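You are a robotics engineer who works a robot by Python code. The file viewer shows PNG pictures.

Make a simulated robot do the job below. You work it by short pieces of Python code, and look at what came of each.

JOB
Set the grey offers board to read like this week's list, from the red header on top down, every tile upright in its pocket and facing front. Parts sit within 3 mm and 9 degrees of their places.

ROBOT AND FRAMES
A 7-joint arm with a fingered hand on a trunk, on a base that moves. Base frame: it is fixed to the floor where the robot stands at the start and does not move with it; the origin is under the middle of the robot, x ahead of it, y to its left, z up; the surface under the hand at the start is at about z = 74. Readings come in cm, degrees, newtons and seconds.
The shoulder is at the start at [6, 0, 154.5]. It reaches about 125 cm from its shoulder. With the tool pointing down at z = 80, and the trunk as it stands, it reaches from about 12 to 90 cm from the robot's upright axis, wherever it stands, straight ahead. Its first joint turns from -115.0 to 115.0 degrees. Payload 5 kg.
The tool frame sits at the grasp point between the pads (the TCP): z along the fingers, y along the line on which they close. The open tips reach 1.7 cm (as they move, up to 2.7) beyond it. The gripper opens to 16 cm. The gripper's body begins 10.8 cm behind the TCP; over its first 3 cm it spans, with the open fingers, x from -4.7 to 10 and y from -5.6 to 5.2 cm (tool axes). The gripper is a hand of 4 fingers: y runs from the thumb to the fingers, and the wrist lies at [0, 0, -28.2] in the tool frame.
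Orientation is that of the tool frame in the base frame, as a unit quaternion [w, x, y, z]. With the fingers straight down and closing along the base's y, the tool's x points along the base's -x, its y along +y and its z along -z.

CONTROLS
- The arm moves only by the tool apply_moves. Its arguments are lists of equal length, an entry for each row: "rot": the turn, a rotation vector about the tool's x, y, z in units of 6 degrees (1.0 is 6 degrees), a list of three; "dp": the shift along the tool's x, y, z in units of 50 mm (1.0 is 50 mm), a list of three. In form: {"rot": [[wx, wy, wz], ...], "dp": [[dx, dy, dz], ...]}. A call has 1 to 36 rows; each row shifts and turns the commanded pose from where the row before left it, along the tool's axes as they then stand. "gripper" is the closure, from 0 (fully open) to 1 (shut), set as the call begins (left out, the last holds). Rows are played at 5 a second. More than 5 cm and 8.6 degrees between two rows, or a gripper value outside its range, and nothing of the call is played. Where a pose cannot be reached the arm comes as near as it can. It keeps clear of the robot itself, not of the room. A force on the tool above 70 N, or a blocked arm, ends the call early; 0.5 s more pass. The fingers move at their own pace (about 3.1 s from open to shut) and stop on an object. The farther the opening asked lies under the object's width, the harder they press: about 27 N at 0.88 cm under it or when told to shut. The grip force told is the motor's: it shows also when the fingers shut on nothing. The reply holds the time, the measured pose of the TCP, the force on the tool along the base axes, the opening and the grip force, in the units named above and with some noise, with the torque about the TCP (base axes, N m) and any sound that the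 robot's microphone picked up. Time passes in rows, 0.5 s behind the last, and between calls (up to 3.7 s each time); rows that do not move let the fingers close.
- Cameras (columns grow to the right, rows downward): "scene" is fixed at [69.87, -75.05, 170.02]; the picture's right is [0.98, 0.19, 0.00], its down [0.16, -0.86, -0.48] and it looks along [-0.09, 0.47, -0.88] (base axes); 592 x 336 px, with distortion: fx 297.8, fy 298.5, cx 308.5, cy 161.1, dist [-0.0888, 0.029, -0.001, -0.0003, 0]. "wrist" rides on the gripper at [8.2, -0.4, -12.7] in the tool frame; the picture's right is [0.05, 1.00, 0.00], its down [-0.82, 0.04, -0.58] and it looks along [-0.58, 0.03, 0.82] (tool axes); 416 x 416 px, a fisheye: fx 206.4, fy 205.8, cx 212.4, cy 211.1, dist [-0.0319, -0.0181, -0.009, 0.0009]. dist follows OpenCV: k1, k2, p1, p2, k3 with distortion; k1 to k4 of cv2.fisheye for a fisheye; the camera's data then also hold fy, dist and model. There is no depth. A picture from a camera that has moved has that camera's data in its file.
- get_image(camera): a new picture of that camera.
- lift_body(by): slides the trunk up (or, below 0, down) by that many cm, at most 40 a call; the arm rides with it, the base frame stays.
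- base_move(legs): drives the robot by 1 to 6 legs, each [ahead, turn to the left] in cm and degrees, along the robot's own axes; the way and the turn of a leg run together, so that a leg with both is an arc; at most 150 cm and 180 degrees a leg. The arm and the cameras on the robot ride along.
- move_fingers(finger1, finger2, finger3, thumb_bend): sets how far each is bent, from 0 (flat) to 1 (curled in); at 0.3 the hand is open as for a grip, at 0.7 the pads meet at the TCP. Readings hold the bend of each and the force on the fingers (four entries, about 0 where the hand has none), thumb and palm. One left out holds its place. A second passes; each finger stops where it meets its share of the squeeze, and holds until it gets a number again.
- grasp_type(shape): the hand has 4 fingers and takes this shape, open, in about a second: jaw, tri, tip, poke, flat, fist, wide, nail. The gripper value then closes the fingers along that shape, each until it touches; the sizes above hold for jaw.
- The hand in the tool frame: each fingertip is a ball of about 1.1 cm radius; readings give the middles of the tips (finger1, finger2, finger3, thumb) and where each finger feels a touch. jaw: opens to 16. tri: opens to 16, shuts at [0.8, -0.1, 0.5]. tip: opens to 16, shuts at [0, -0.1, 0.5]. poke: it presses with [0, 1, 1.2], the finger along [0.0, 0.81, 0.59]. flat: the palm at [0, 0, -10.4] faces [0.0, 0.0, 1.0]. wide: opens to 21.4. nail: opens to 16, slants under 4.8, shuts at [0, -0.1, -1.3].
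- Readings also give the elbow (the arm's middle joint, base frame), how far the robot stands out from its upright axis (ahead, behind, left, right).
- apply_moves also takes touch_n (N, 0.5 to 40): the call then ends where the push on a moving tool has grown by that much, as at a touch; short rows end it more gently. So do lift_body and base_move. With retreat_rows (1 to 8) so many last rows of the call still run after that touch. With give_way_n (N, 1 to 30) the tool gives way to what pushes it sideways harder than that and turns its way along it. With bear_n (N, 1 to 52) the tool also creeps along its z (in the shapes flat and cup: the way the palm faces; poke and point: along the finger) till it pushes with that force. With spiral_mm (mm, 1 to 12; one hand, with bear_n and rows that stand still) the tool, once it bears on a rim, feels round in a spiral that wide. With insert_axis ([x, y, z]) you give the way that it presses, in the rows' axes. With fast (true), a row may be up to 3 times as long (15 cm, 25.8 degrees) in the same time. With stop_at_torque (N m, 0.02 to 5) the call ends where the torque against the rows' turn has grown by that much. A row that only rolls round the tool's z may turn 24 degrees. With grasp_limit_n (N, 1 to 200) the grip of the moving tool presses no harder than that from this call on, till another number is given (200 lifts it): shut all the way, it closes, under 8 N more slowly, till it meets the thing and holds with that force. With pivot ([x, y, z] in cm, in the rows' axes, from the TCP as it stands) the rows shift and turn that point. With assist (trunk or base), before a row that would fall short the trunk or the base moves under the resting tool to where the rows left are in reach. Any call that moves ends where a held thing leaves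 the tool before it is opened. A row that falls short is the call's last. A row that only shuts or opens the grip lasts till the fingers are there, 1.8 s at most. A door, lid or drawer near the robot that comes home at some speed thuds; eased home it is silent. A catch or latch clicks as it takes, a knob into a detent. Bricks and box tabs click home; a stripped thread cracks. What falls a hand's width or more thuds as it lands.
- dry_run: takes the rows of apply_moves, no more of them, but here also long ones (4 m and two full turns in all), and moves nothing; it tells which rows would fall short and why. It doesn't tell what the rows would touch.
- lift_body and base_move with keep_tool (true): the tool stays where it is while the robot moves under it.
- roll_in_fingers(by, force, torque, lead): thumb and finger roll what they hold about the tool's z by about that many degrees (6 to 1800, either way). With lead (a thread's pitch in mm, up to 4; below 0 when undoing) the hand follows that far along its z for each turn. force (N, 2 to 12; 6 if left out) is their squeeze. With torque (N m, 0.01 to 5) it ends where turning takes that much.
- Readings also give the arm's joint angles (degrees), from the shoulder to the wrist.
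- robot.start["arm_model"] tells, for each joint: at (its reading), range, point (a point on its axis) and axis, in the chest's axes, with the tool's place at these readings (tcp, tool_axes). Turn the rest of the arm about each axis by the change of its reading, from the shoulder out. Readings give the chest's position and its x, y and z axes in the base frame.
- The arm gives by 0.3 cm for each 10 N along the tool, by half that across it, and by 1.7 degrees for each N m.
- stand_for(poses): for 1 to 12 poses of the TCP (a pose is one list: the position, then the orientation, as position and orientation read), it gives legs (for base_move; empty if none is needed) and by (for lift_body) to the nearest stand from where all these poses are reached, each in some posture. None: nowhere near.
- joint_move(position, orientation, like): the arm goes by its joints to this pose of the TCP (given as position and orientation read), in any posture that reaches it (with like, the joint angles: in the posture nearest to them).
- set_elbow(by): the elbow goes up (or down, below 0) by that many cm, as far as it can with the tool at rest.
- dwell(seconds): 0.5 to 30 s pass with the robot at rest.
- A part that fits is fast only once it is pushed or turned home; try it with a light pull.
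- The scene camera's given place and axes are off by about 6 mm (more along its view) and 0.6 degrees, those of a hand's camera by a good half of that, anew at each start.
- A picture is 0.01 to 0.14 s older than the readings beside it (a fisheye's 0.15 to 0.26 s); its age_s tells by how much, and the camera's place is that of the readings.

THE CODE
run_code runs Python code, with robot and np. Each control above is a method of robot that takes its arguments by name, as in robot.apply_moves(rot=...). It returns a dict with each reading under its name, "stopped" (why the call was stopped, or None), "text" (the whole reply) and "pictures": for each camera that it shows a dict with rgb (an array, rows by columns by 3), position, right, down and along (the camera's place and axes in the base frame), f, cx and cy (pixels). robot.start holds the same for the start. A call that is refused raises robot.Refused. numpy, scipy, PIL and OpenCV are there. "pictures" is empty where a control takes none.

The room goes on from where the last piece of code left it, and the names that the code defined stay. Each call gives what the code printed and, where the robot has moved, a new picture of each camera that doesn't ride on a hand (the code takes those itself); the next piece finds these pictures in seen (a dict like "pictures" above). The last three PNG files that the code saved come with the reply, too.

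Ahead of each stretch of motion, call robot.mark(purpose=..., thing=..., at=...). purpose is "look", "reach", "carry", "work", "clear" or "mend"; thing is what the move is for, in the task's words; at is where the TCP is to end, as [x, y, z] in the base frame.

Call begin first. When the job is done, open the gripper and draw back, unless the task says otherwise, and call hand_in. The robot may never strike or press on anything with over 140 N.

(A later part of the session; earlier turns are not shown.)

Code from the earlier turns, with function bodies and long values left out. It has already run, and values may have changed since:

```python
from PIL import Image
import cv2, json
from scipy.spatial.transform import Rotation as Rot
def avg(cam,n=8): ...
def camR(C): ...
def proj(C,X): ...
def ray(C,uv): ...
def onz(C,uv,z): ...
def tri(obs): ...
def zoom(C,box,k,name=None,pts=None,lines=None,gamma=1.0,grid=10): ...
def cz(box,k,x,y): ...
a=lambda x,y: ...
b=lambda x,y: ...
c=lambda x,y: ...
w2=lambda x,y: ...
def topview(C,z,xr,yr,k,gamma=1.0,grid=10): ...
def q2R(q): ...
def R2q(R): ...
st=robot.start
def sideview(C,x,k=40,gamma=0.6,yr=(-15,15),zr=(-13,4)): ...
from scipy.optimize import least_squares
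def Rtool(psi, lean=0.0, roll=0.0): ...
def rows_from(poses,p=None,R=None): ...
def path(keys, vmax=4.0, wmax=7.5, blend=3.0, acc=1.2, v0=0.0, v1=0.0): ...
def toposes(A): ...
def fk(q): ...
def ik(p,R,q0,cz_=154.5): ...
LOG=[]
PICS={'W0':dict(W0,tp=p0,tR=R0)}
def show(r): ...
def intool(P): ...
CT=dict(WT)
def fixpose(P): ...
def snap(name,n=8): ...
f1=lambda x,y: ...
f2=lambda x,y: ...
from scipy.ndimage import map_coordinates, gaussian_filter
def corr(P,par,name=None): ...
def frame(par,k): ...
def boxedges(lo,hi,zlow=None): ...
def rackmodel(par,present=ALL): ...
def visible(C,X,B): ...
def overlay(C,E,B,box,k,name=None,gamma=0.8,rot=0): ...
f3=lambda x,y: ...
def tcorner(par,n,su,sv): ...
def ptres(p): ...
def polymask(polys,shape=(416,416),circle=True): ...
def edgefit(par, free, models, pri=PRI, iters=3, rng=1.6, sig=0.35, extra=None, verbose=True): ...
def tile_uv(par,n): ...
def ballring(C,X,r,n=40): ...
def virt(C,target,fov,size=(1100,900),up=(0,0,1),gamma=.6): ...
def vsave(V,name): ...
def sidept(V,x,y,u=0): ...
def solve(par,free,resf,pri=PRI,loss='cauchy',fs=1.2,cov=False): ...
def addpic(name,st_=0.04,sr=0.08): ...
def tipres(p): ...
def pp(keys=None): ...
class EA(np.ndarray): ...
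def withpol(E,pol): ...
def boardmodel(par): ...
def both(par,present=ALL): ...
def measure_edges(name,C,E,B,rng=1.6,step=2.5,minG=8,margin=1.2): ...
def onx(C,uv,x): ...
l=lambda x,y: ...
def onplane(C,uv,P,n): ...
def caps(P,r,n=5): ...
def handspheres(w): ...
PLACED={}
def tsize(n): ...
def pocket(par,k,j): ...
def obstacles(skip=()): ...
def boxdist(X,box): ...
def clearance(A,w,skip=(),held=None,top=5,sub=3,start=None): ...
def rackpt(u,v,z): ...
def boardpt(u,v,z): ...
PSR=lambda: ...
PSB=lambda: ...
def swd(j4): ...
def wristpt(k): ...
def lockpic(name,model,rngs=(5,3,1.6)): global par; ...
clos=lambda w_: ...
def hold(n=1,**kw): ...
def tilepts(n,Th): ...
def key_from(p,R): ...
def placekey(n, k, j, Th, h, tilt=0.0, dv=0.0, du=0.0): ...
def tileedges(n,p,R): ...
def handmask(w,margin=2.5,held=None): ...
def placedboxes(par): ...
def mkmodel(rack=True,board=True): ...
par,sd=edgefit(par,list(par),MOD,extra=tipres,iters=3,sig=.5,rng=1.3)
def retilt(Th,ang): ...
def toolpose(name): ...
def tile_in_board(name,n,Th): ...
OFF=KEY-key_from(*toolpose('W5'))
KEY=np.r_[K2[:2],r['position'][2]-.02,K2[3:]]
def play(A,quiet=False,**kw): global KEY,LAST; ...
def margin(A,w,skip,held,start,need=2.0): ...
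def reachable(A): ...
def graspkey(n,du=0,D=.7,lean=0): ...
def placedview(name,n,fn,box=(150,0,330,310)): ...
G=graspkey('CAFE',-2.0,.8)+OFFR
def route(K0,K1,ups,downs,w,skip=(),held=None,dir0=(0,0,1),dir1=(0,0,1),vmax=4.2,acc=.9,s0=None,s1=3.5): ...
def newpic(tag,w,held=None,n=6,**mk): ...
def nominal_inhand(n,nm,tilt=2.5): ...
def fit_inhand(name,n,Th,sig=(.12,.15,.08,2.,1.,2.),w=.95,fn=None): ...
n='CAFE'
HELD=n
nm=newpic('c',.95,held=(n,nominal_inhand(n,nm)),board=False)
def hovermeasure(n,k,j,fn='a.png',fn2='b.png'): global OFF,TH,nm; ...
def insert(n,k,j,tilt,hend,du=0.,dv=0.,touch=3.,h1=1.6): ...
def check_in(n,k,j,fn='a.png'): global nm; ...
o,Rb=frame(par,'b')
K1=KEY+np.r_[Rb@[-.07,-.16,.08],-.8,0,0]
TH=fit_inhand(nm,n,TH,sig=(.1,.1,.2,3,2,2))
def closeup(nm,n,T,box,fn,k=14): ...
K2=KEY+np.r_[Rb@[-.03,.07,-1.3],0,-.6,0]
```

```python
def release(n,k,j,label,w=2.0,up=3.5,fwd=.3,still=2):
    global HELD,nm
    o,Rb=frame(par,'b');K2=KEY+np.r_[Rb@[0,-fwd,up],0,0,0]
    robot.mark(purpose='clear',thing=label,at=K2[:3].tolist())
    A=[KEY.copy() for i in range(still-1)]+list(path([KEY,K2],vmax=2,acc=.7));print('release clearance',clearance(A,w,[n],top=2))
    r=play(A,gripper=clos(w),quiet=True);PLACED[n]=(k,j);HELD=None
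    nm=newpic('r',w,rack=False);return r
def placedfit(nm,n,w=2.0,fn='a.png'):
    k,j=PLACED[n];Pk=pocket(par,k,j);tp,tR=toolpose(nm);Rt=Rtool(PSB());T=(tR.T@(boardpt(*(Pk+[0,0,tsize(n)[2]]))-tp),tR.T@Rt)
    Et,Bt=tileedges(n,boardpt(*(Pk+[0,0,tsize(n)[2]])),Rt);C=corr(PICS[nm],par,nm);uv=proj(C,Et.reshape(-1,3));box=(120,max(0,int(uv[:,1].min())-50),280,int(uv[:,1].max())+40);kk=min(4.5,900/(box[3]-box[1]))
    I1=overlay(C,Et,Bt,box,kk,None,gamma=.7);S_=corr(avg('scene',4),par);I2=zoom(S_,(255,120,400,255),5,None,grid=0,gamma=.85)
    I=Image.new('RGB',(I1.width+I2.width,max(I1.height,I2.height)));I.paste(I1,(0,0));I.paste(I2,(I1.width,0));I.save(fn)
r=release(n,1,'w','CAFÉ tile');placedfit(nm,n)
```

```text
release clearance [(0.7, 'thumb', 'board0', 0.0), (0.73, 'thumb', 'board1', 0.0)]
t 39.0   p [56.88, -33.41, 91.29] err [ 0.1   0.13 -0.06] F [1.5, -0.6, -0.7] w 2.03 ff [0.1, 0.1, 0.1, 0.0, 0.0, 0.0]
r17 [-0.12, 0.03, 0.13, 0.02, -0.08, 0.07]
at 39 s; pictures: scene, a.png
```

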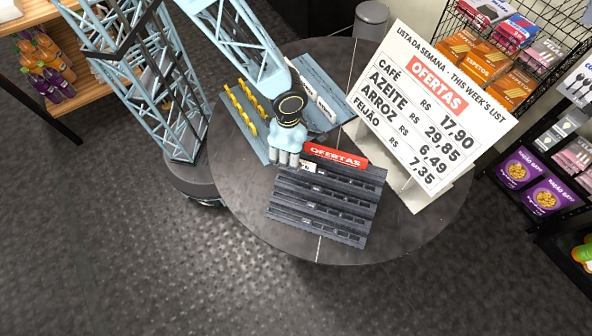

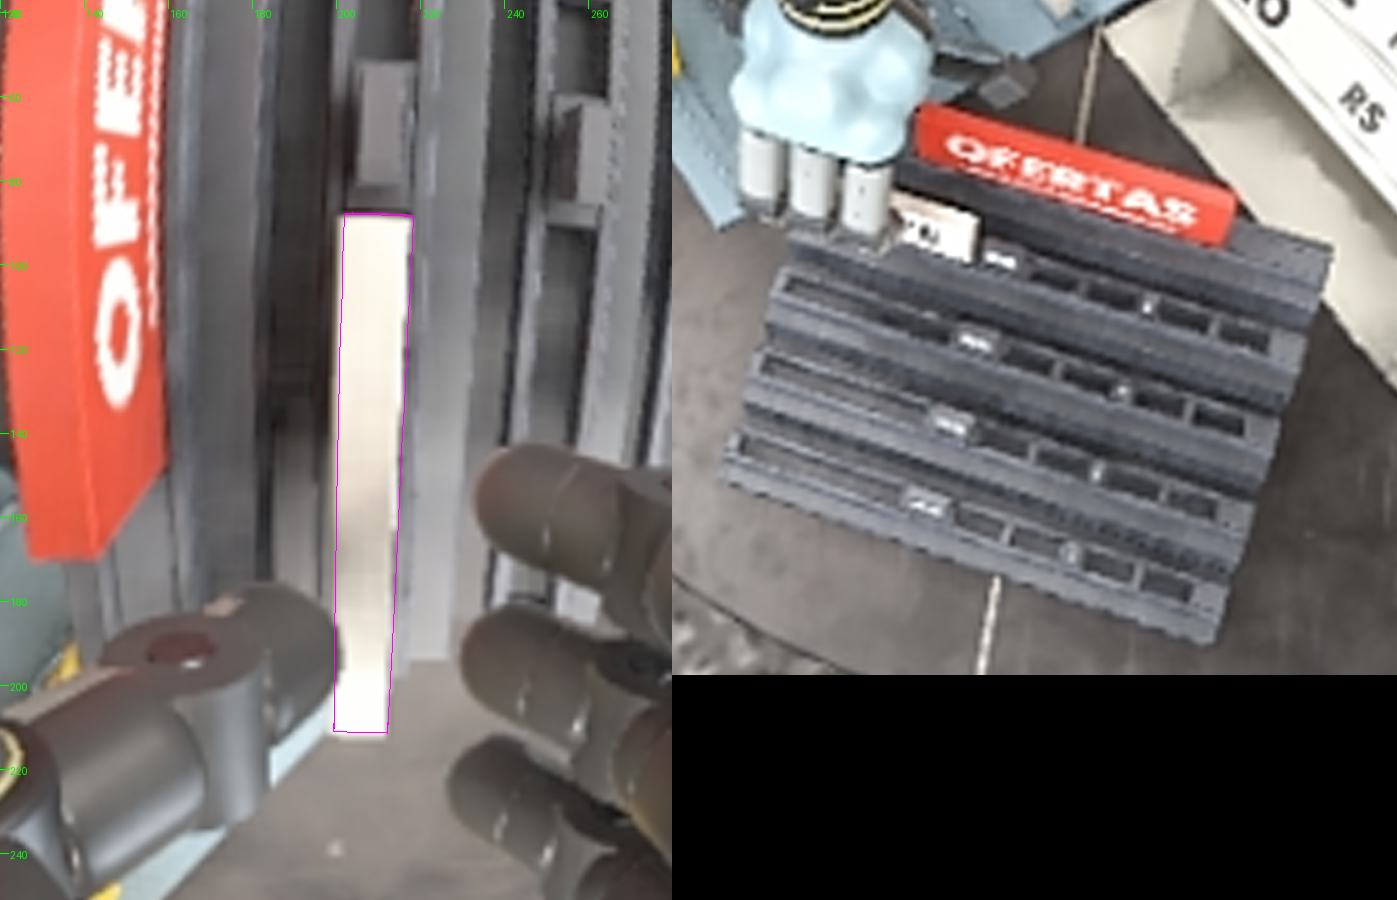

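```python
Tc=corr(dict(CT,rgb=PICS['c12']['rgb']),par)
print('gold',onx(Tc,(114.6,218.3),1.5),'distal',onx(Tc,(171.5,191.3),1.3),'| f mid',onx(Tc,(325.5,181.5),4.05),'f distal',onx(Tc,(274.5,152),4.05))
print('3.2: gold',onx(Tc,(100.8,222.5),1.5),'distal',onx(Tc,(155.3,192.2),1.3))
Tn=(np.array([0,.11,-.15]),Rot.from_rotvec([np.radians(3.9),0,0]).as_matrix())
for tilt in (6,8,10,11,12,14):
    out=[]
    for h in (.1,.4,.7):
        K=placekey('1b',1,0,Tn,h,tilt,dv=(1.2-h)*np.tan(np.radians(tilt))*.5)
        out.append([[x[0] for x in clearance([K],w_,['1b'],start=K,top=20) if x[2]=='PHDR' and x[1]=='thumb'][0] for w_ in (1.2,1.7)])
    print(tilt,out)
sideview(Tc,1.3,k=60,yr=(-9,9),zr=(-9,3)).save('a.png')
```

```text
gold [ 1.5  -5.27 -4.83] distal [ 1.3  -2.74 -1.57] | f mid [ 4.05  5.18 -4.56] f distal [ 4.05  3.44 -0.95]
3.2: gold [ 1.5  -5.94 -5.24] distal [ 1.3  -3.76 -1.74]
6 [[-1.03, -1.18], [-0.92, -0.98], [-0.68, -0.82]]
8 [[-0.75, -0.88], [-0.62, -0.71], [-0.4, -0.52]]
10 [[-0.45, -0.58], [-0.31, -0.41], [-0.11, -0.22]]
11 [[-0.31, -0.42], [-0.16, -0.25], [0.04, -0.07]]
12 [[-0.16, -0.27], [-0.0, -0.1], [0.19, 0.08]]
14 [[0.15, 0.04], [0.3, 0.2], [0.49, 0.38]]
at 39 s; pictures: a.png
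```

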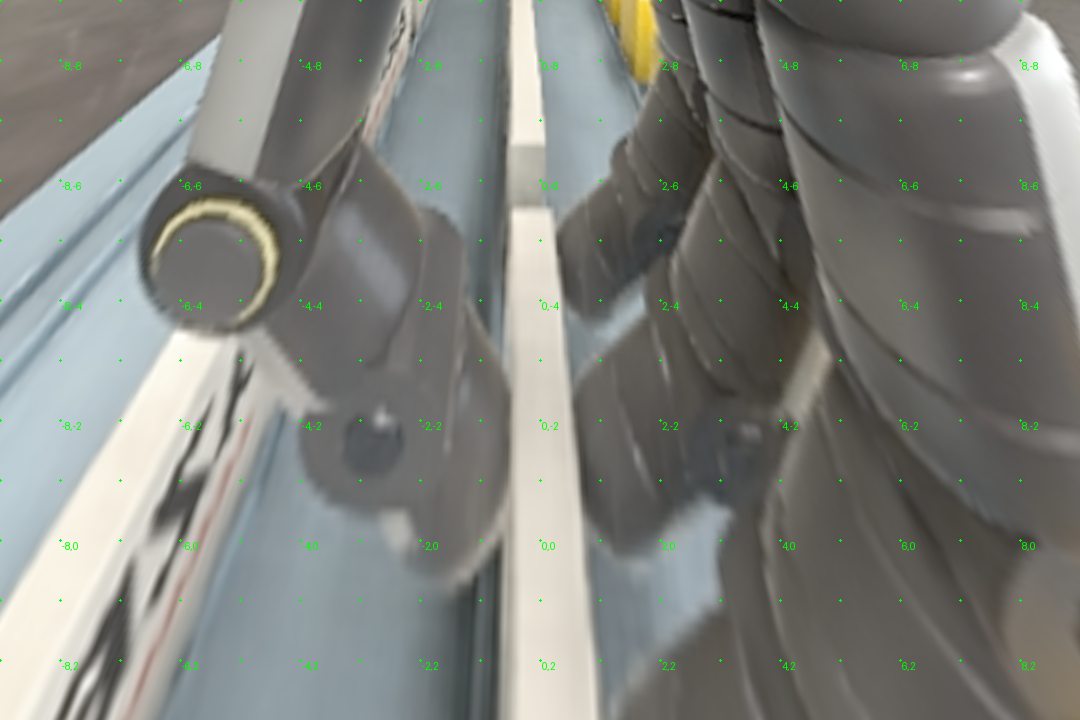

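```python
def handspheres(w):
    ws=[1.0,3.2,16]; f=lambda *v:float(np.interp(w,ws,v))
    th=[(0,-3.3,-11.3),(0,f(-5.3,-6.0,-6.95),f(-4.85,-5.25,-5.5)),(0,f(-2.76,-3.8,-8.6),f(-1.6,-1.75,-1.7)),(0,f(-1.68,-2.86,-9.2),.38)]
    S_={'thumb':caps(th,1.22,9)}
    for nm_,x in (('f1',3),('f2',0),('f3',-3)):
        S_[nm_]=caps([(x,3.3,-10.8),(x,f(5.3,6.3,7.6),f(-4.5,-4.55,-5.4)),(x,f(3.45,4.45,8.9),f(-.95,-1.,-1.5)),(x,f(1.42,2.63,9.0),.62)],1.1,7)
    S_['palm']=[[x,y,z,2] for x in (-3,0,3) for y in (-3.7,0,3.7) for z in (-12.4,-15.5)]
    S_['cam']=[[x,y,z,1.5] for x in (6.5,8.7) for y in (-2,-.4,1.2) for z in (-12.3,-14.5,-17)]
    S_['wrist']=[[0,0,z,6] for z in (-19,-23,-27,-31)]
    return {k:np.array(v,float) for k,v in S_.items()}
par['bpw']=.73
ROLL=-3.5
OFFR=np.array([-.08,-.14,-.18,0,0,0])
def pick(n,label,du=0,D=.65,lean=0,w=2.6,ups=(1,3,5),close=.6,go=True):
    global nm,TH,HELD,G
    G=graspkey(n,du,D,lean)+OFFR;A,m=route(KEY,G,ups,(7,9),w)
    print('at grasp',[x for x in clearance([G],w,start=G,top=9) if x[2]!=n][:3])
    if m<0 or not reachable(A) or not go: return False
    robot.mark(purpose='reach',thing=label,at=G[:3].tolist())
    r=play(A,gripper=clos(w),quiet=True)
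    if r['stopped']: return False
    nm=newpic('g',w,board=False);tp,tR=toolpose(nm);o,R=frame(par,'r');e=(tp-(G-OFFR)[:3])@R;e[2]=r['position'][2]+.05-(G-OFFR)[2];print('grasp err uvz',e,key_from(tp,tR)[3:]-G[3:])
    if abs(e).max()>.55: return False
    cor=np.where(abs(e)>.13,-e,0)
    r=play([KEY+np.r_[R@cor,0,0,0]],gripper=clos(close));HELD=n
    nm=newpic('c',.95,held=(n,nominal_inhand(n,nm,3.5)),board=False);TH=nominal_inhand(n,nm,3.5);print('nominal',TH[0]);TH=fit_inhand(nm,n,TH,fn='a.png',sig=(.12,.15,.08,2,1.5,3))
    return True
n='1b';print(pick(n,'digit 1 tile'))
zoom(PICS[nm],(60,60,360,300),4,'b.png',grid=20)
```

```text
route margin 0.19 rows 14 via [ 56.78 -33.54  92.35] [ 50.1  -19.22  90.36] [43.43 -4.9  86.37] list (16.84, 'cam', 'list', 14.0)
at grasp [(0.8, 'f2', '6a', 0.0), (0.95, 'f1', '2a', 0.0), (0.99, 'f3', '1a', 0.0)]
t 42.1   p [43.4, -4.72, 79.38] err [-0.03  0.18  0.01] F [0.6, 0.3, 0.0] w 2.63 ff [0.0, 0.1, 0.0, 0.1, 0.1, 0.1]
g18 [0.04, 0.17, -0.27, -0.09, 0.02, 0.0]
grasp err uvz [ 0.11  0.18 -0.12] [ 0.2  -0.2   0.31]
t 42.8   p [43.3, -4.94, 79.4] err [0.01 0.09 0.03] F [0.3, -0.3, 0.9] w 1.29 ff [0.0, 0.1, 0.1, 0.0, 0.1, 0.0]
   j [44.0, 97.9, 29.6, 112.1, 51.1, -43.8, 45.6] tips [[2.95, 1.71, 0.64], [0.07, 1.63, 0.64], [-2.98, 1.76, 0.63], [-0.03, -1.89, 0.35]] 
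c19 [0.07, 0.11, -0.03, -0.14, 0.15, 0.02]
nominal [-0.03  0.08 -0.27]
inhand n 37 rms 0.28 d [ 0.01 -0.04  0.02 -0.79 -1.36 -2.39] sd [0.06 0.01 0.07 0.31 0.62 0.46] 
   top [-0.    0.03 -0.25] bottom [-0.13 -0.21  4.75] rot [ 2.71 -1.35 -2.35]
True
at 43 s; pictures: scene, a.png, b.png
```

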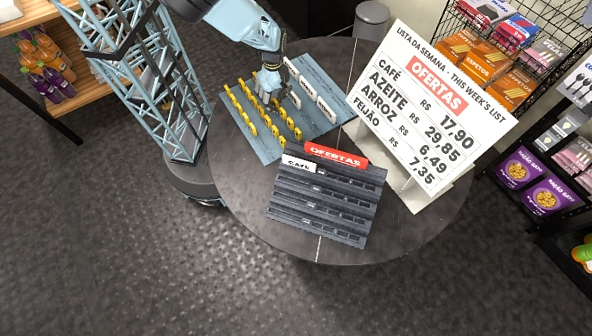

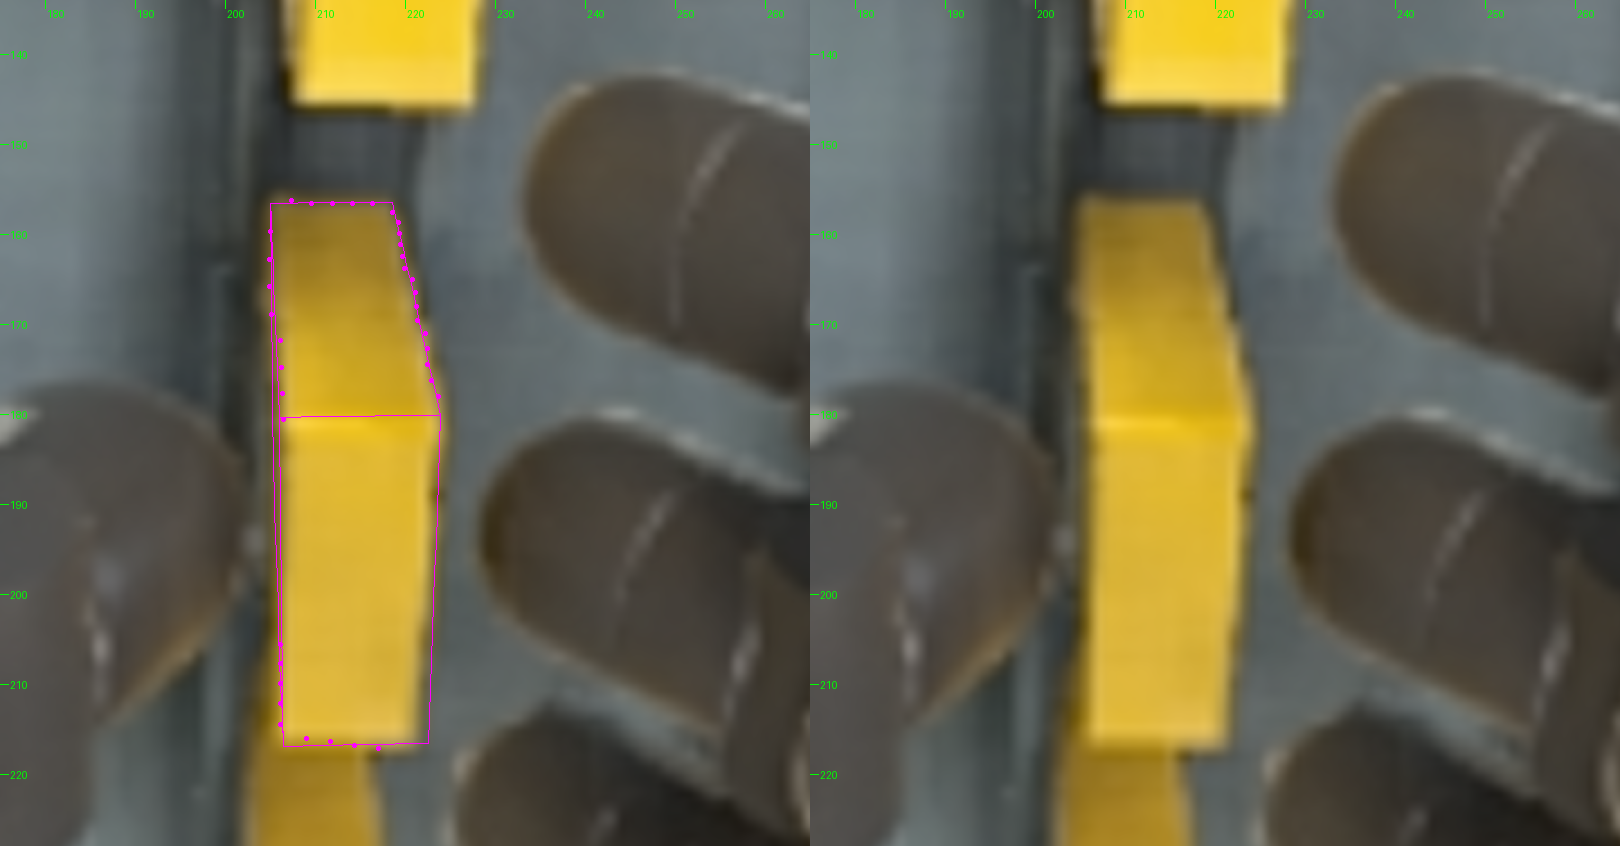

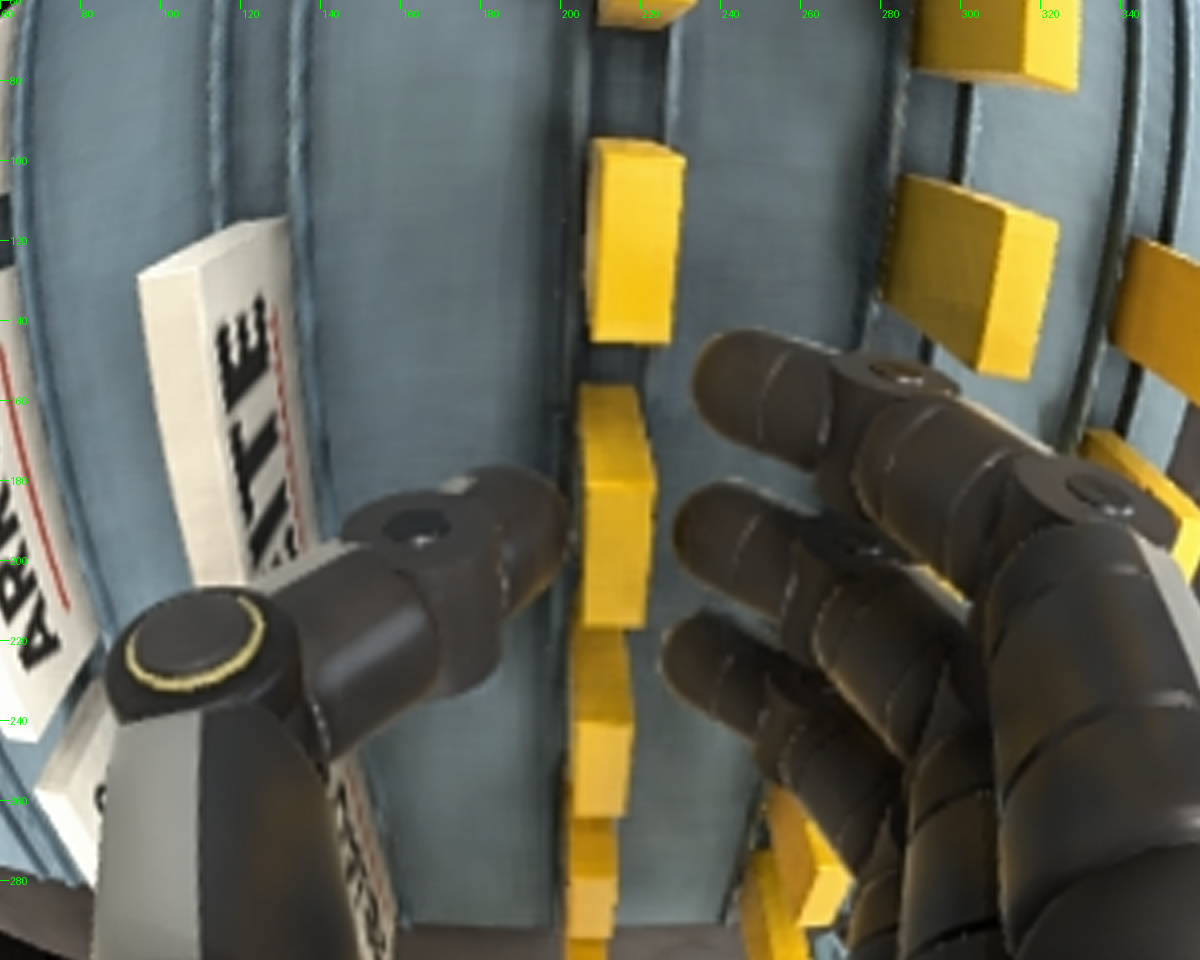

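```python
def thumbmask(w=.95):
    C=corr(CT,par);m=np.zeros((416,416),np.uint8)
    for s_ in handspheres(w)['thumb'][-12:]: cv2.fillPoly(m,[np.round(ballring(C,s_[:3],1.38,20)).astype(np.int32)],1)
    return m
def fit_inhand(name,n,Th,sig=(.12,.15,.08,2.,1.,2.),w=.95,fn=None):
    C=corr(dict(CT,rgb=PICS[name]['rgb']),par);mask=thumbmask(w);im=C['rgb'];s_=tsize(n)
    F=im[...,0]*.5+im[...,1]*.5 if len(n)>2 else im[...,0]*.6+im[...,1]*.6-.5*im[...,2]
    def pose(x):
        dR=Rot.from_rotvec(np.radians(x[3:])).as_matrix();c_=np.array([0,0,.5]);return c_+dR@(Th[0]-c_)+x[:3],dR@Th[1]
    hx=s_[0]/2;lo=np.array([-hx,-.6,0]);hi=np.array([hx,.6,s_[2]]);x=np.zeros(6)
    for rg in (3.5,2.5,1.5,1.2):
        p,R=pose(x);cl=(C['position']-p)@R;Q=[];Dn=[];inter=[]
        for ax in range(3):
            a1,a2=[i for i in range(3) if i!=ax]
            for s1 in (0,1):
                for s2 in (0,1):
                    v1=cl[a1]>hi[a1] if s1 else cl[a1]<lo[a1];v2=cl[a2]>hi[a2] if s2 else cl[a2]<lo[a2]
                    it=len(n)<3 and ax==1 and s1==1 and s2==0
                    if v1==v2 and not it: continue
                    m_=int(max(6,min(24,(hi-lo)[ax]*3)))
                    for t in (np.arange(m_)+1)/(m_+1):
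                        q=np.zeros(3);q[ax]=lo[ax]+t*(hi-lo)[ax];q[a1]=hi[a1] if s1 else lo[a1];q[a2]=hi[a2] if s2 else lo[a2];Q.append(q);Dn.append(np.eye(3)[ax]);inter.append(it)
        Q=np.array(Q);Dn=np.array(Dn);inter=np.array(inter);uv=proj(C,p+Q@R.T);tg=proj(C,p+(Q+.01*Dn)@R.T)-uv;tg/=np.linalg.norm(tg,axis=1,keepdims=True);nr=np.stack([-tg[:,1],tg[:,0]],1)
        inn=proj(C,p+(Q*(1-.02*(1-Dn))+.02*(1-Dn)*(lo+hi)/2)@R.T)-uv;inn[inter]=[0,1];nr*=np.sign((inn*nr).sum(1))[:,None]
        ok=(mask[np.round(uv[:,1]).astype(int),np.round(uv[:,0]).astype(int)]==0)|(Q[:,2]==0)
        ss=np.arange(-rg-.5,rg+.51,.1);Z=uv[:,None]+nr[:,None]*ss[None,:,None];pr=map_coordinates(F,[Z[...,1],Z[...,0]],order=3);g=pr[:,10:]-pr[:,:-10];sm=ss[5:-5]
        j=np.zeros(len(Q),int)
        for i in range(len(Q)):
            if inter[i]: g[i]=abs(g[i])
            pk=[k for k in range(1,len(sm)-1) if g[i,k]>=g[i,k-1] and g[i,k]>g[i,k+1] and g[i,k]>max(8 if inter[i] else 14,(.9 if inter[i] else .45)*g[i].max())]
            if pk: j[i]=pk[0]
            else: ok[i]=False
        q=(uv+nr*(sm[j]+.1*~inter)[:,None])[ok];Qo=Q[ok];no=nr[ok]
        def f(x):
            p,R=pose(x);r_=((proj(C,p+Qo@R.T)-q)*no).sum(1)/(.35*rg);return np.r_[np.sign(r_)*np.sqrt(np.log1p(r_**2)),x/np.array(sig)]
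        s=least_squares(f,x);x=s.x
    T=pose(x);sdv=np.sqrt(np.diag(np.linalg.inv(s.jac.T@s.jac)))
    print('inhand n',len(q),'rms',round(float(np.sqrt(np.mean(s.fun[:-6]**2))*.35*rg),2),'top',T[0],'bottom',T[0]+T[1][:,2]*s_[2],'rot',np.degrees(Rot.from_matrix(T[1]).as_rotvec()),'sd',sdv)
    if fn:
        Et,Bt=tileedges(n,*T);ts=np.linspace(0,1,12)[:,None];L=[]
        for e in Et:
            X=e[0]*(1-ts)+e[1]*ts
            if visible(C,X,Bt)[3:9].all(): L.append([tuple(u_) for u_ in proj(C,X)])
        uv=proj(C,Et.reshape(-1,3));box=(185,int(uv[:,1].min())-22,250,int(uv[:,1].max())+12);k=min(7,800/(box[3]-box[1]))
        I1=zoom(C,box,k,None,lines=L,pts=q,gamma=.8);I2=zoom(C,box,k,None,gamma=.8);I=Image.new('RGB',(I1.width*2,I1.height));I.paste(I1,(0,0));I.paste(I2,(I1.width,0));I.save(fn)
    return T
r=hold(1)
nm=newpic('c',.95,held=(n,TH),board=False);TH=nominal_inhand(n,nm,3.5);print('nominal',TH[0]);TH=fit_inhand(nm,n,TH,fn='a.png',sig=(.12,.15,.08,2,1.5,3));print(r['gripper_force'])
```

```text
t 43.5   p [43.31, -4.94, 79.4] err [0.02 0.09 0.03] F [0.1, -0.1, 0.4] w 0.91 ff [0.0, 6.8, 0.1, 0.1, 6.5, 0.0]
   j [44.0, 97.9, 29.6, 112.1, 51.1, -43.8, 45.6] tips [[2.92, 0.96, 0.39], [0.06, 1.7, 0.68], [-3.02, 0.9, 0.4], [0.0, -1.25, 0.27]] [None, [-0.05, 0.88, 0.49], None, [0.02, -0.26, 0.5]]
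c20 [0.06, 0.1, -0.03, -0.12, 0.16, 0.02]
nominal [-0.04  0.08 -0.27]
inhand n 52 rms 0.17 top [-0.07  0.31 -0.23] bottom [-0.12 -0.35  4.73] rot [ 7.61 -0.55  0.78] sd [0.03 0.01 0.05 0.23 0.24 0.45]
12.4
at 43 s; pictures: scene, a.png
```

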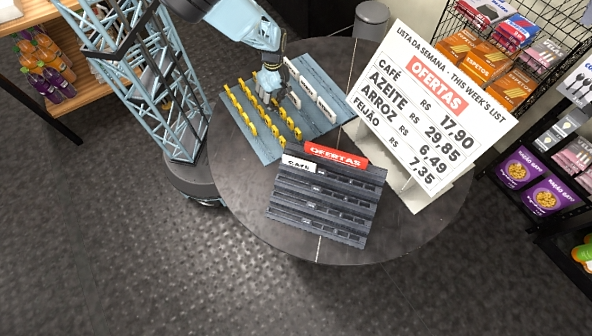

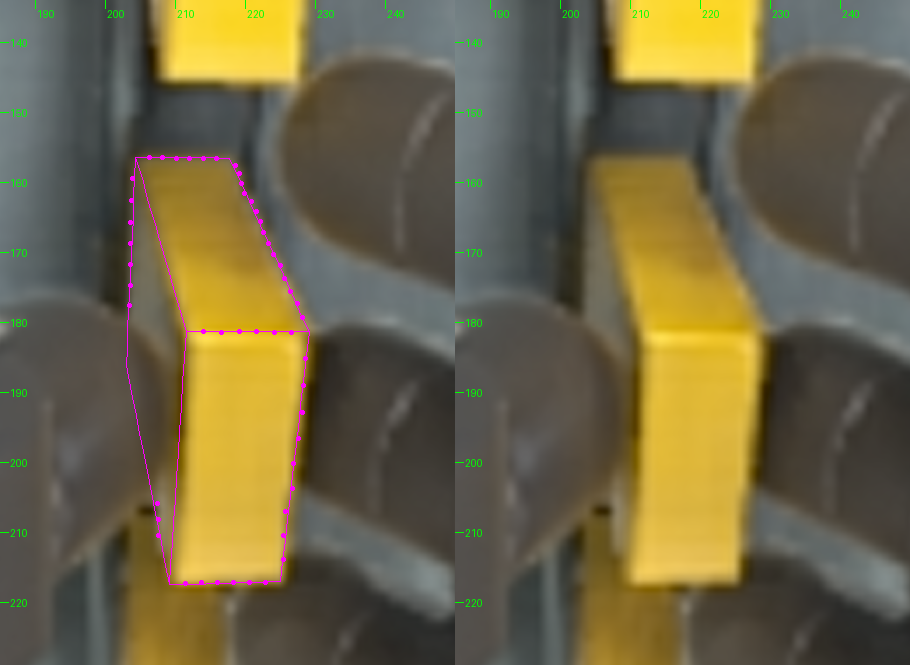

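```python
Tc=corr(dict(CT,rgb=PICS[nm]['rgb']),par)
sideview(Tc,1.3,k=60,yr=(-9,9),zr=(-9,3)).save('a.png')
print(r['bend'])
for r_ in LOG[-12:]: print(r_['bend'],r_['fingertips'],r_['finger forces'],r_['gripper_force'])
for tilt in (8,10,11,12,14):
    out=[]
    for h in (.4,.7):
        K=placekey('1b',1,0,TH,h,tilt,dv=(1.2-h)*np.tan(np.radians(tilt))*.5)
        out.append([[x[0] for x in clearance([K],w_,['1b'],start=K,top=20) if x[2]=='PHDR' and x[1]=='thumb'][0] for w_ in (1.,2.)])
    print(tilt,out)
```

```text
[0.71, 0.67, 0.71, 0.68]
[0.69, 0.69, 0.69, 0.67] [[3.04, 1.4, 0.55], [0.04, 1.46, 0.62], [-2.96, 1.38, 0.58], [0.0, -1.68, 0.32]] [3.3, 3.1, 3.3, 0.1, 9.8, 0.0] 11.3
[0.63, 0.63, 0.63, 0.63] [[2.99, 2.5, 0.57], [0.03, 2.37, 0.61], [-3.08, 2.37, 0.63], [0.06, -2.6, 0.4]] [0.0, 0.0, 0.1, 0.0, 0.0, 0.0] 0.0
[0.63, 0.63, 0.63, 0.63] [[2.99, 2.5, 0.57], [0.03, 2.37, 0.61], [-3.08, 2.37, 0.63], [0.06, -2.6, 0.4]] [0.0, 0.0, 0.1, 0.0, 0.0, 0.0] 0.1
[0.68, 0.68, 0.68, 0.67] [[2.97, 1.37, 0.61], [0.0, 1.39, 0.65], [-3.01, 1.5, 0.57], [0.04, -1.58, 0.39]] [3.3, 3.5, 3.5, 0.1, 10.1, 0.0] 13.5
[0.68, 0.68, 0.69, 0.67] [[2.97, 1.37, 0.61], [0.0, 1.39, 0.65], [-3.01, 1.5, 0.57], [0.01, -1.7, 0.32]] [3.5, 3.1, 3.4, 0.1, 9.9, 0.1] 12.5
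[0.69, 0.68, 0.68, 0.67] [[2.97, 1.37, 0.61], [0.0, 1.39, 0.65], [-2.99, 1.29, 0.74], [0.01, -1.7, 0.32]] [4.2, 3.1, 3.2, 0.1, 11.1, 0.1] 11.9
[0.69, 0.68, 0.68, 0.67] [[2.97, 1.37, 0.61], [0.0, 1.39, 0.65], [-2.99, 1.29, 0.74], [0.01, -1.7, 0.32]] [3.8, 3.0, 3.1, 0.0, 10.9, 0.1] 10.8
[0.69, 0.68, 0.68, 0.67] [[2.97, 1.37, 0.61], [0.0, 1.39, 0.65], [-2.99, 1.29, 0.74], [0.01, -1.7, 0.32]] [3.2, 3.0, 3.4, 0.0, 10.5, 0.0] 11.0
[0.65, 0.65, 0.65, 0.65] [[3.0, 2.0, 0.59], [0.02, 1.97, 0.52], [-3.02, 2.03, 0.67], [-0.08, -2.32, 0.39]] [0.1, 0.1, 0.1, 0.0, 0.0, 0.0] 0.0
[0.63, 0.64, 0.64, 0.63] [[2.93, 2.33, 0.6], [0.02, 2.32, 0.61], [-2.95, 2.37, 0.57], [-0.03, -2.62, 0.41]] [0.0, 0.1, 0.0, 0.1, 0.1, 0.1] 0.1
[0.67, 0.67, 0.67, 0.67] [[2.95, 1.71, 0.64], [0.07, 1.63, 0.64], [-2.98, 1.76, 0.63], [-0.03, -1.89, 0.35]] [0.0, 0.1, 0.1, 0.0, 0.1, 0.0] 4.0
[0.71, 0.67, 0.71, 0.68] [[2.92, 0.96, 0.39], [0.06, 1.7, 0.68], [-3.02, 0.9, 0.4], [0.0, -1.25, 0.27]] [0.0, 6.8, 0.1, 0.1, 6.5, 0.0] 12.4
8 [[-0.95, -1.1], [-0.68, -0.97]]
10 [[-0.64, -0.83], [-0.42, -0.68]]
11 [[-0.49, -0.68], [-0.28, -0.53]]
12 [[-0.34, -0.53], [-0.13, -0.38]]
14 [[-0.03, -0.23], [0.17, -0.08]]
at 43 s; pictures: a.png
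```

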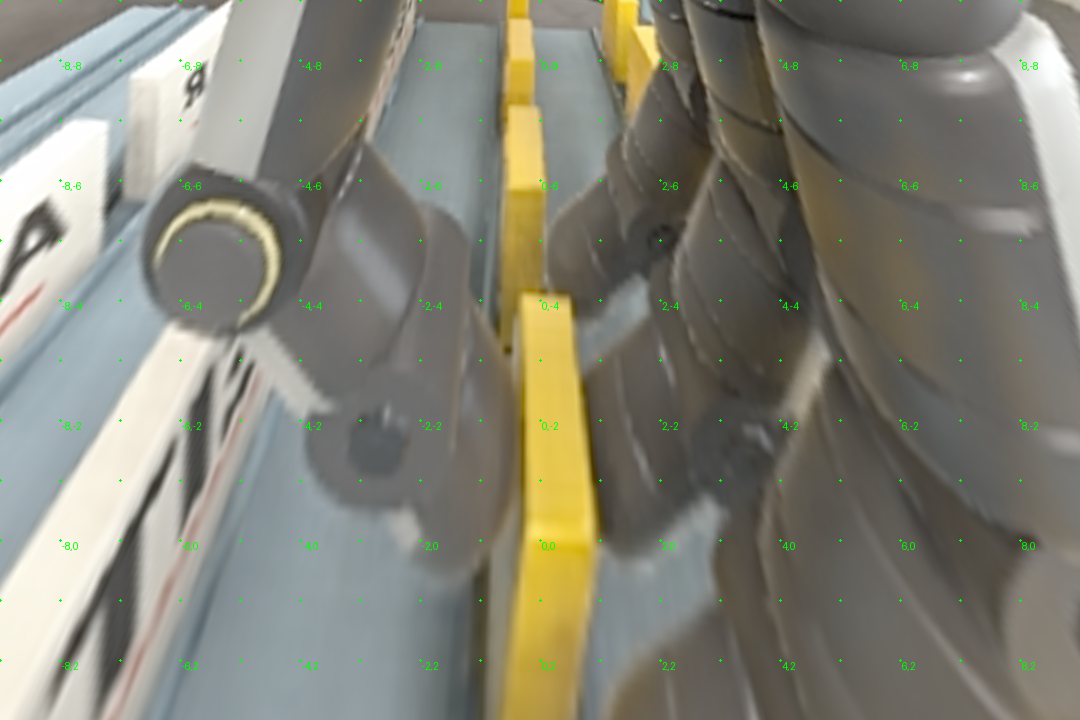

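```python
def fingers(**kw):
    global LAST
    r=robot.move_fingers(**kw);LAST=r;LOG.append(r);print('t',r['time'],r['stopped'],'p',r['position'],'w',r['gripper_width'],'gf',r['gripper_force'],'ff',r['finger forces'],'bend',r['bend'],'\n   tips',r['fingertips'],r.get('touch',''));return r
r=fingers(finger1=.635,finger2=.80,finger3=.635,thumb_bend=.665)
print([l for l in r['text'].split('\n') if l.split(':')[0] not in st])
snap('tmp',6);zoom(PICS['tmp'],(80,110,350,260),5,'b.png',grid=20,gamma=.8)
```

```text
t 44.8 None p [43.31, -4.93, 79.4] w 3.71 gf 6.7 ff [0.0, 6.6, 0.1, 0.0, 6.8, 0.0] bend [0.63, 0.7, 0.63, 0.67] 
   tips [[3.01, 2.44, 0.73], [-0.02, 1.15, 0.6], [-2.92, 2.46, 0.64], [-0.01, -1.87, 0.49]] [None, [-0.04, 0.43, 0.66], None, [0.0, -0.82, 0.43]]
['mean force: [-0.23, -0.01, 0.21]', 'touch: [-, [-0.04, 0.43, 0.66], -, [0.0, -0.82, 0.43]]']
at 45 s; pictures: scene, b.png
```

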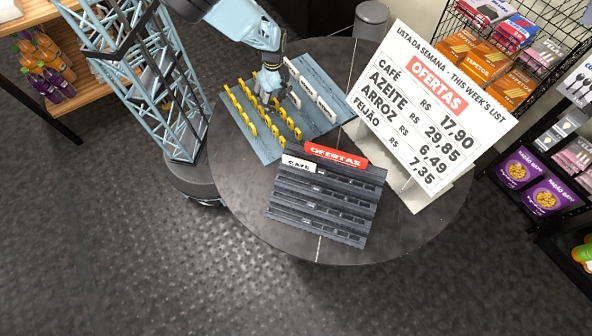

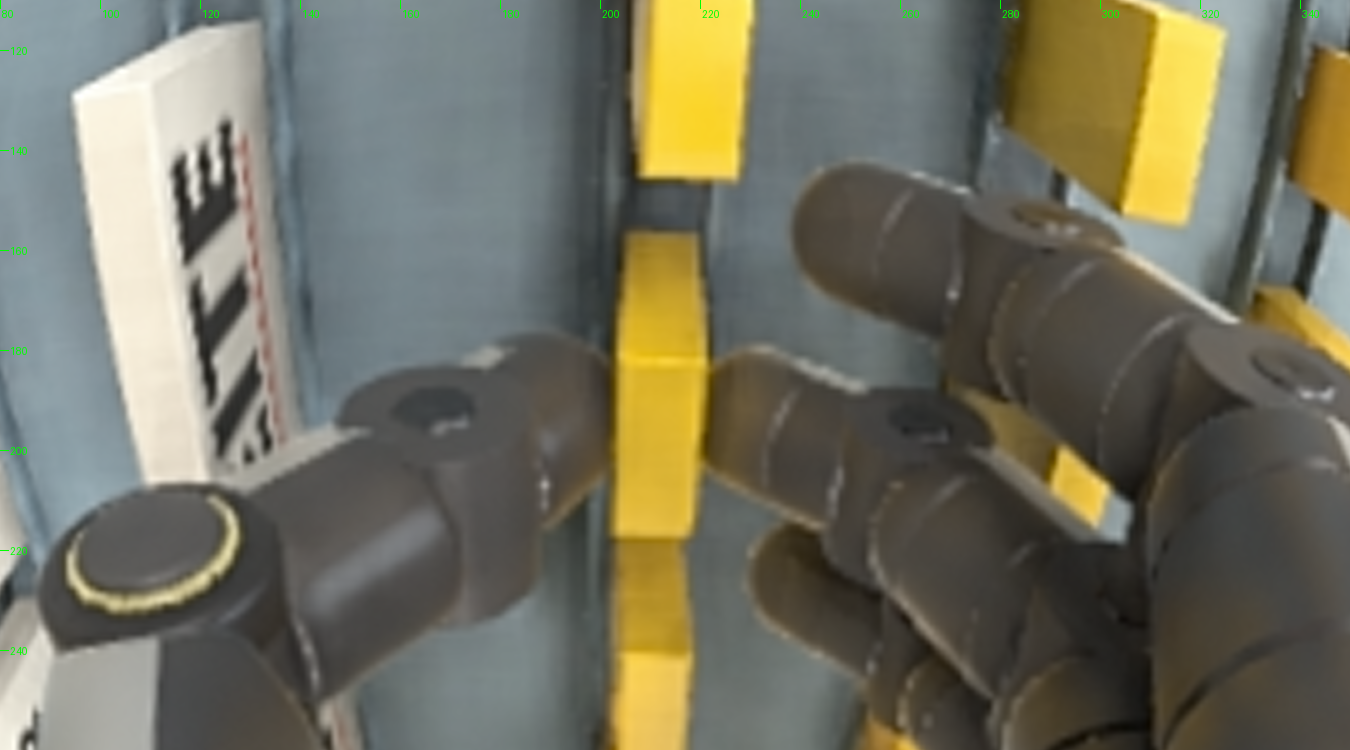

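```python
def handspheres(w):
    # w: opening, or (thumb tip y, middle finger tip y, outer fingers' tip y)
    if np.isscalar(w): w=(float(np.interp(w,[1,3.2,16],[1.68,2.86,9.2])),)+(float(np.interp(w,[1,3.2,16],[1.42,2.63,9.])),)*2
    f=lambda *v:float(np.interp(abs(w[0]),[1.68,2.86,9.2],v))
    th=[(0,-3.3,-11.3),(0,f(-5.3,-6.0,-6.95),f(-4.85,-5.25,-5.5)),(0,f(-2.76,-3.8,-8.6),f(-1.6,-1.75,-1.7)),(0,-abs(w[0]),.38)]
    S_={'thumb':caps(th,1.22,9)}
    for nm_,x,y in (('f1',3,w[2]),('f2',0,w[1]),('f3',-3,w[2])):
        f=lambda *v:float(np.interp(y,[.4,1.42,2.63,9.],v))
        S_[nm_]=caps([(x,3.3,-10.8),(x,f(4.6,5.3,6.3,7.6),f(-4.45,-4.5,-4.55,-5.4)),(x,f(2.6,3.45,4.45,8.9),f(-1.,-.95,-1.,-1.5)),(x,y,.62)],1.1,7)
    S_['palm']=[[x,y,z,2] for x in (-3,0,3) for y in (-3.7,0,3.7) for z in (-12.4,-15.5)]
    S_['cam']=[[x,y,z,1.5] for x in (6.5,8.7) for y in (-2,-.4,1.2) for z in (-12.3,-14.5,-17)]
    S_['wrist']=[[0,0,z,6] for z in (-19,-23,-27,-31)]
    return {k:np.array(v,float) for k,v in S_.items()}
def curw(): t=LAST['fingertips'];return (abs(t[3][1]),t[1][1],min(t[0][1],t[2][1]))
T0_=(np.array([-.05,-.15,-.23]),Rot.from_rotvec([np.radians(1),0,0]).as_matrix())
TH=fit_inhand('tmp',n,T0_,w=curw(),fn='a.png',sig=(.12,.2,.08,3,1.5,3))
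for tilt in (5,6,7,8,9,10,11):
    out=[]
    for h in (.1,.4,.7):
        K=placekey('1b',1,0,TH,h,tilt,dv=(1.2-h)*np.tan(np.radians(tilt))*.5)
        out.append([[x[0] for x in clearance([K],w_,['1b'],start=K,top=20) if x[2]=='PHDR' and x[1]=='thumb'][0] for w_ in (curw(),1.8)])
    print(tilt,out,clearance([K],curw(),['1b'],start=K,top=4))
```

```text
inhand n 66 rms 0.22 top [-0.1  -0.18 -0.22] bottom [-0.14 -0.22  4.78] rot [ 0.38 -0.51 -0.41] sd [0.03 0.01 0.05 0.23 0.25 0.5 ]
5 [[-0.58, -0.68], [-0.39, -0.49], [-0.23, -0.35]] [(-0.23, 'thumb', 'PHDR', 0.0), (1.46, 'thumb', 'board1', 0.0), (1.61, 'thumb', 'board0', 0.0), (1.81, 'f3', 'board4', 0.0)]
6 [[-0.42, -0.52], [-0.25, -0.34], [-0.08, -0.19]] [(-0.08, 'thumb', 'PHDR', 0.0), (1.54, 'thumb', 'board1', 0.0), (1.66, 'thumb', 'board0', 0.0), (1.83, 'f3', 'board4', 0.0)]
7 [[-0.27, -0.37], [-0.09, -0.19], [0.07, -0.04]] [(0.07, 'thumb', 'PHDR', 0.0), (1.61, 'thumb', 'board1', 0.0), (1.71, 'thumb', 'board0', 0.0), (1.86, 'f3', 'board4', 0.0)]
8 [[-0.11, -0.21], [0.06, -0.04], [0.22, 0.11]] [(0.22, 'thumb', 'PHDR', 0.0), (1.69, 'thumb', 'board1', 0.0), (1.76, 'thumb', 'board0', 0.0), (1.88, 'f3', 'board4', 0.0)]
9 [[0.05, -0.06], [0.21, 0.12], [0.37, 0.26]] [(0.37, 'thumb', 'PHDR', 0.0), (1.76, 'thumb', 'board1', 0.0), (1.81, 'thumb', 'board0', 0.0), (1.9, 'f3', 'board4', 0.0)]
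10 [[0.2, 0.1], [0.36, 0.27], [0.52, 0.41]] [(0.52, 'thumb', 'PHDR', 0.0), (1.84, 'thumb', 'board1', 0.0), (1.86, 'thumb', 'board0', 0.0), (1.92, 'f3', 'board4', 0.0)]
11 [[0.36, 0.26], [0.52, 0.42], [0.67, 0.56]] [(0.67, 'thumb', 'PHDR', 0.0), (1.91, 'thumb', 'board0', 0.0), (1.91, 'thumb', 'board1', 0.0), (1.95, 'f3', 'board4', 0.0)]
at 45 s; pictures: a.png
```

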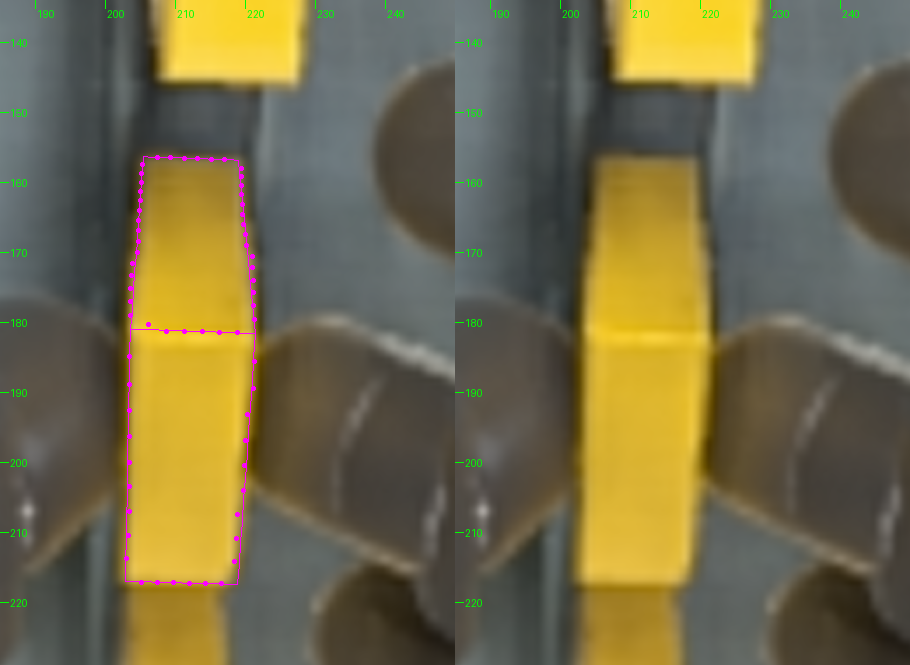

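```python
OFFB=np.array([-.1,-.3,-.2,0,0,0])
def hovermeasure(n,k,j,fn='a.png',fn2='b.png',sig=(.12,.15,.08,2.5,1.5,3.)):
    global TH,OFF,nm,ERR
    nm=newpic('h',curw(),held=(n,TH),n=8,rack=False);TH=fit_inhand(nm,n,TH,fn=fn,w=curw(),sig=sig)
    pb,ang=tile_in_board(nm,n,TH);ERR=np.r_[pb-pocket(par,k,j),ang];print('>> bottom - pocket',ERR[:3],'yaw lean tilt',ang)
    OFF=KEY-key_from(*toolpose(nm));print('   off',OFF)
    if fn2:
        tp,tR=toolpose(nm);uv=proj(corr(PICS[nm],par,nm),boardpt(*(pocket(par,k,j)+[tsize(n)[0]/2,0,1.2])));closeup(nm,n,TH,(int(uv[0])-35,int(uv[1])-60,int(uv[0])+35,int(uv[1])+45),fn2,8)
def carry(n,k,j,label,tilt,h=2.4,go=True):
    HV=placekey(n,k,j,TH,h,tilt)+OFFB;HV[4]=KEY[4]
    A,m=route(KEY,HV,(7,9,11),(4,6,8,10),curw(),skip=[n],held=tilepts(n,TH),s0=2.,s1=2.2)
    if m<0 or not reachable(A) or not go: print(clearance(A,curw(),[n],tilepts(n,TH)));return False
    robot.mark(purpose='carry',thing=label,at=(HV[:3]-[0,0,h-.4]).tolist())
    r=play(A)
    if r['stopped']: return False
    hovermeasure(n,k,j);return True
print(carry(n,1,0,'digit 1 tile to row 1',10))
```

```text
route margin 0.03 rows 18 via [43.29 -5.03 86.37] [ 55.83 -28.92 100.04] [ 69.59 -35.78  95.86] list (14.42, 'thumb', 'liststand', 18.0)
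t 48.9   p [69.51, -35.89, 89.73] err [-0.08 -0.11 -0.13] F [0.2, -0.7, -0.5] w 3.51 ff [0.0, 8.0, 0.0, 0.1, 7.9, 0.1]
   j [58.5, 93.3, 44.7, 70.3, 118.3, -44.9, -83.8] tips [[3.01, 2.44, 0.73], [-0.01, 1.35, 0.57], [-2.92, 2.46, 0.64], [0.01, -1.65, 0.16]] [None, [0.0, 0.65, 0.45], None, [0.02, -0.55, 0.32]]
h21 [-0.03, 0.19, -0.1, 0.03, -0.06, -0.11]
inhand n 34 rms 0.2 top [-0.09  0.24 -0.21] bottom [-0.14 -0.44  4.74] rot [ 7.77 -0.53  0.34] sd [0.03 0.02 0.05 0.58 0.25 0.85]
>> bottom - pocket [-0.12 -0.    2.37] yaw lean tilt [-0.84 -0.92 17.75]
   off [-0.   -0.07 -0.09 -0.01  0.28 -0.37]
True
at 49 s; pictures: scene, a.png, b.png
```

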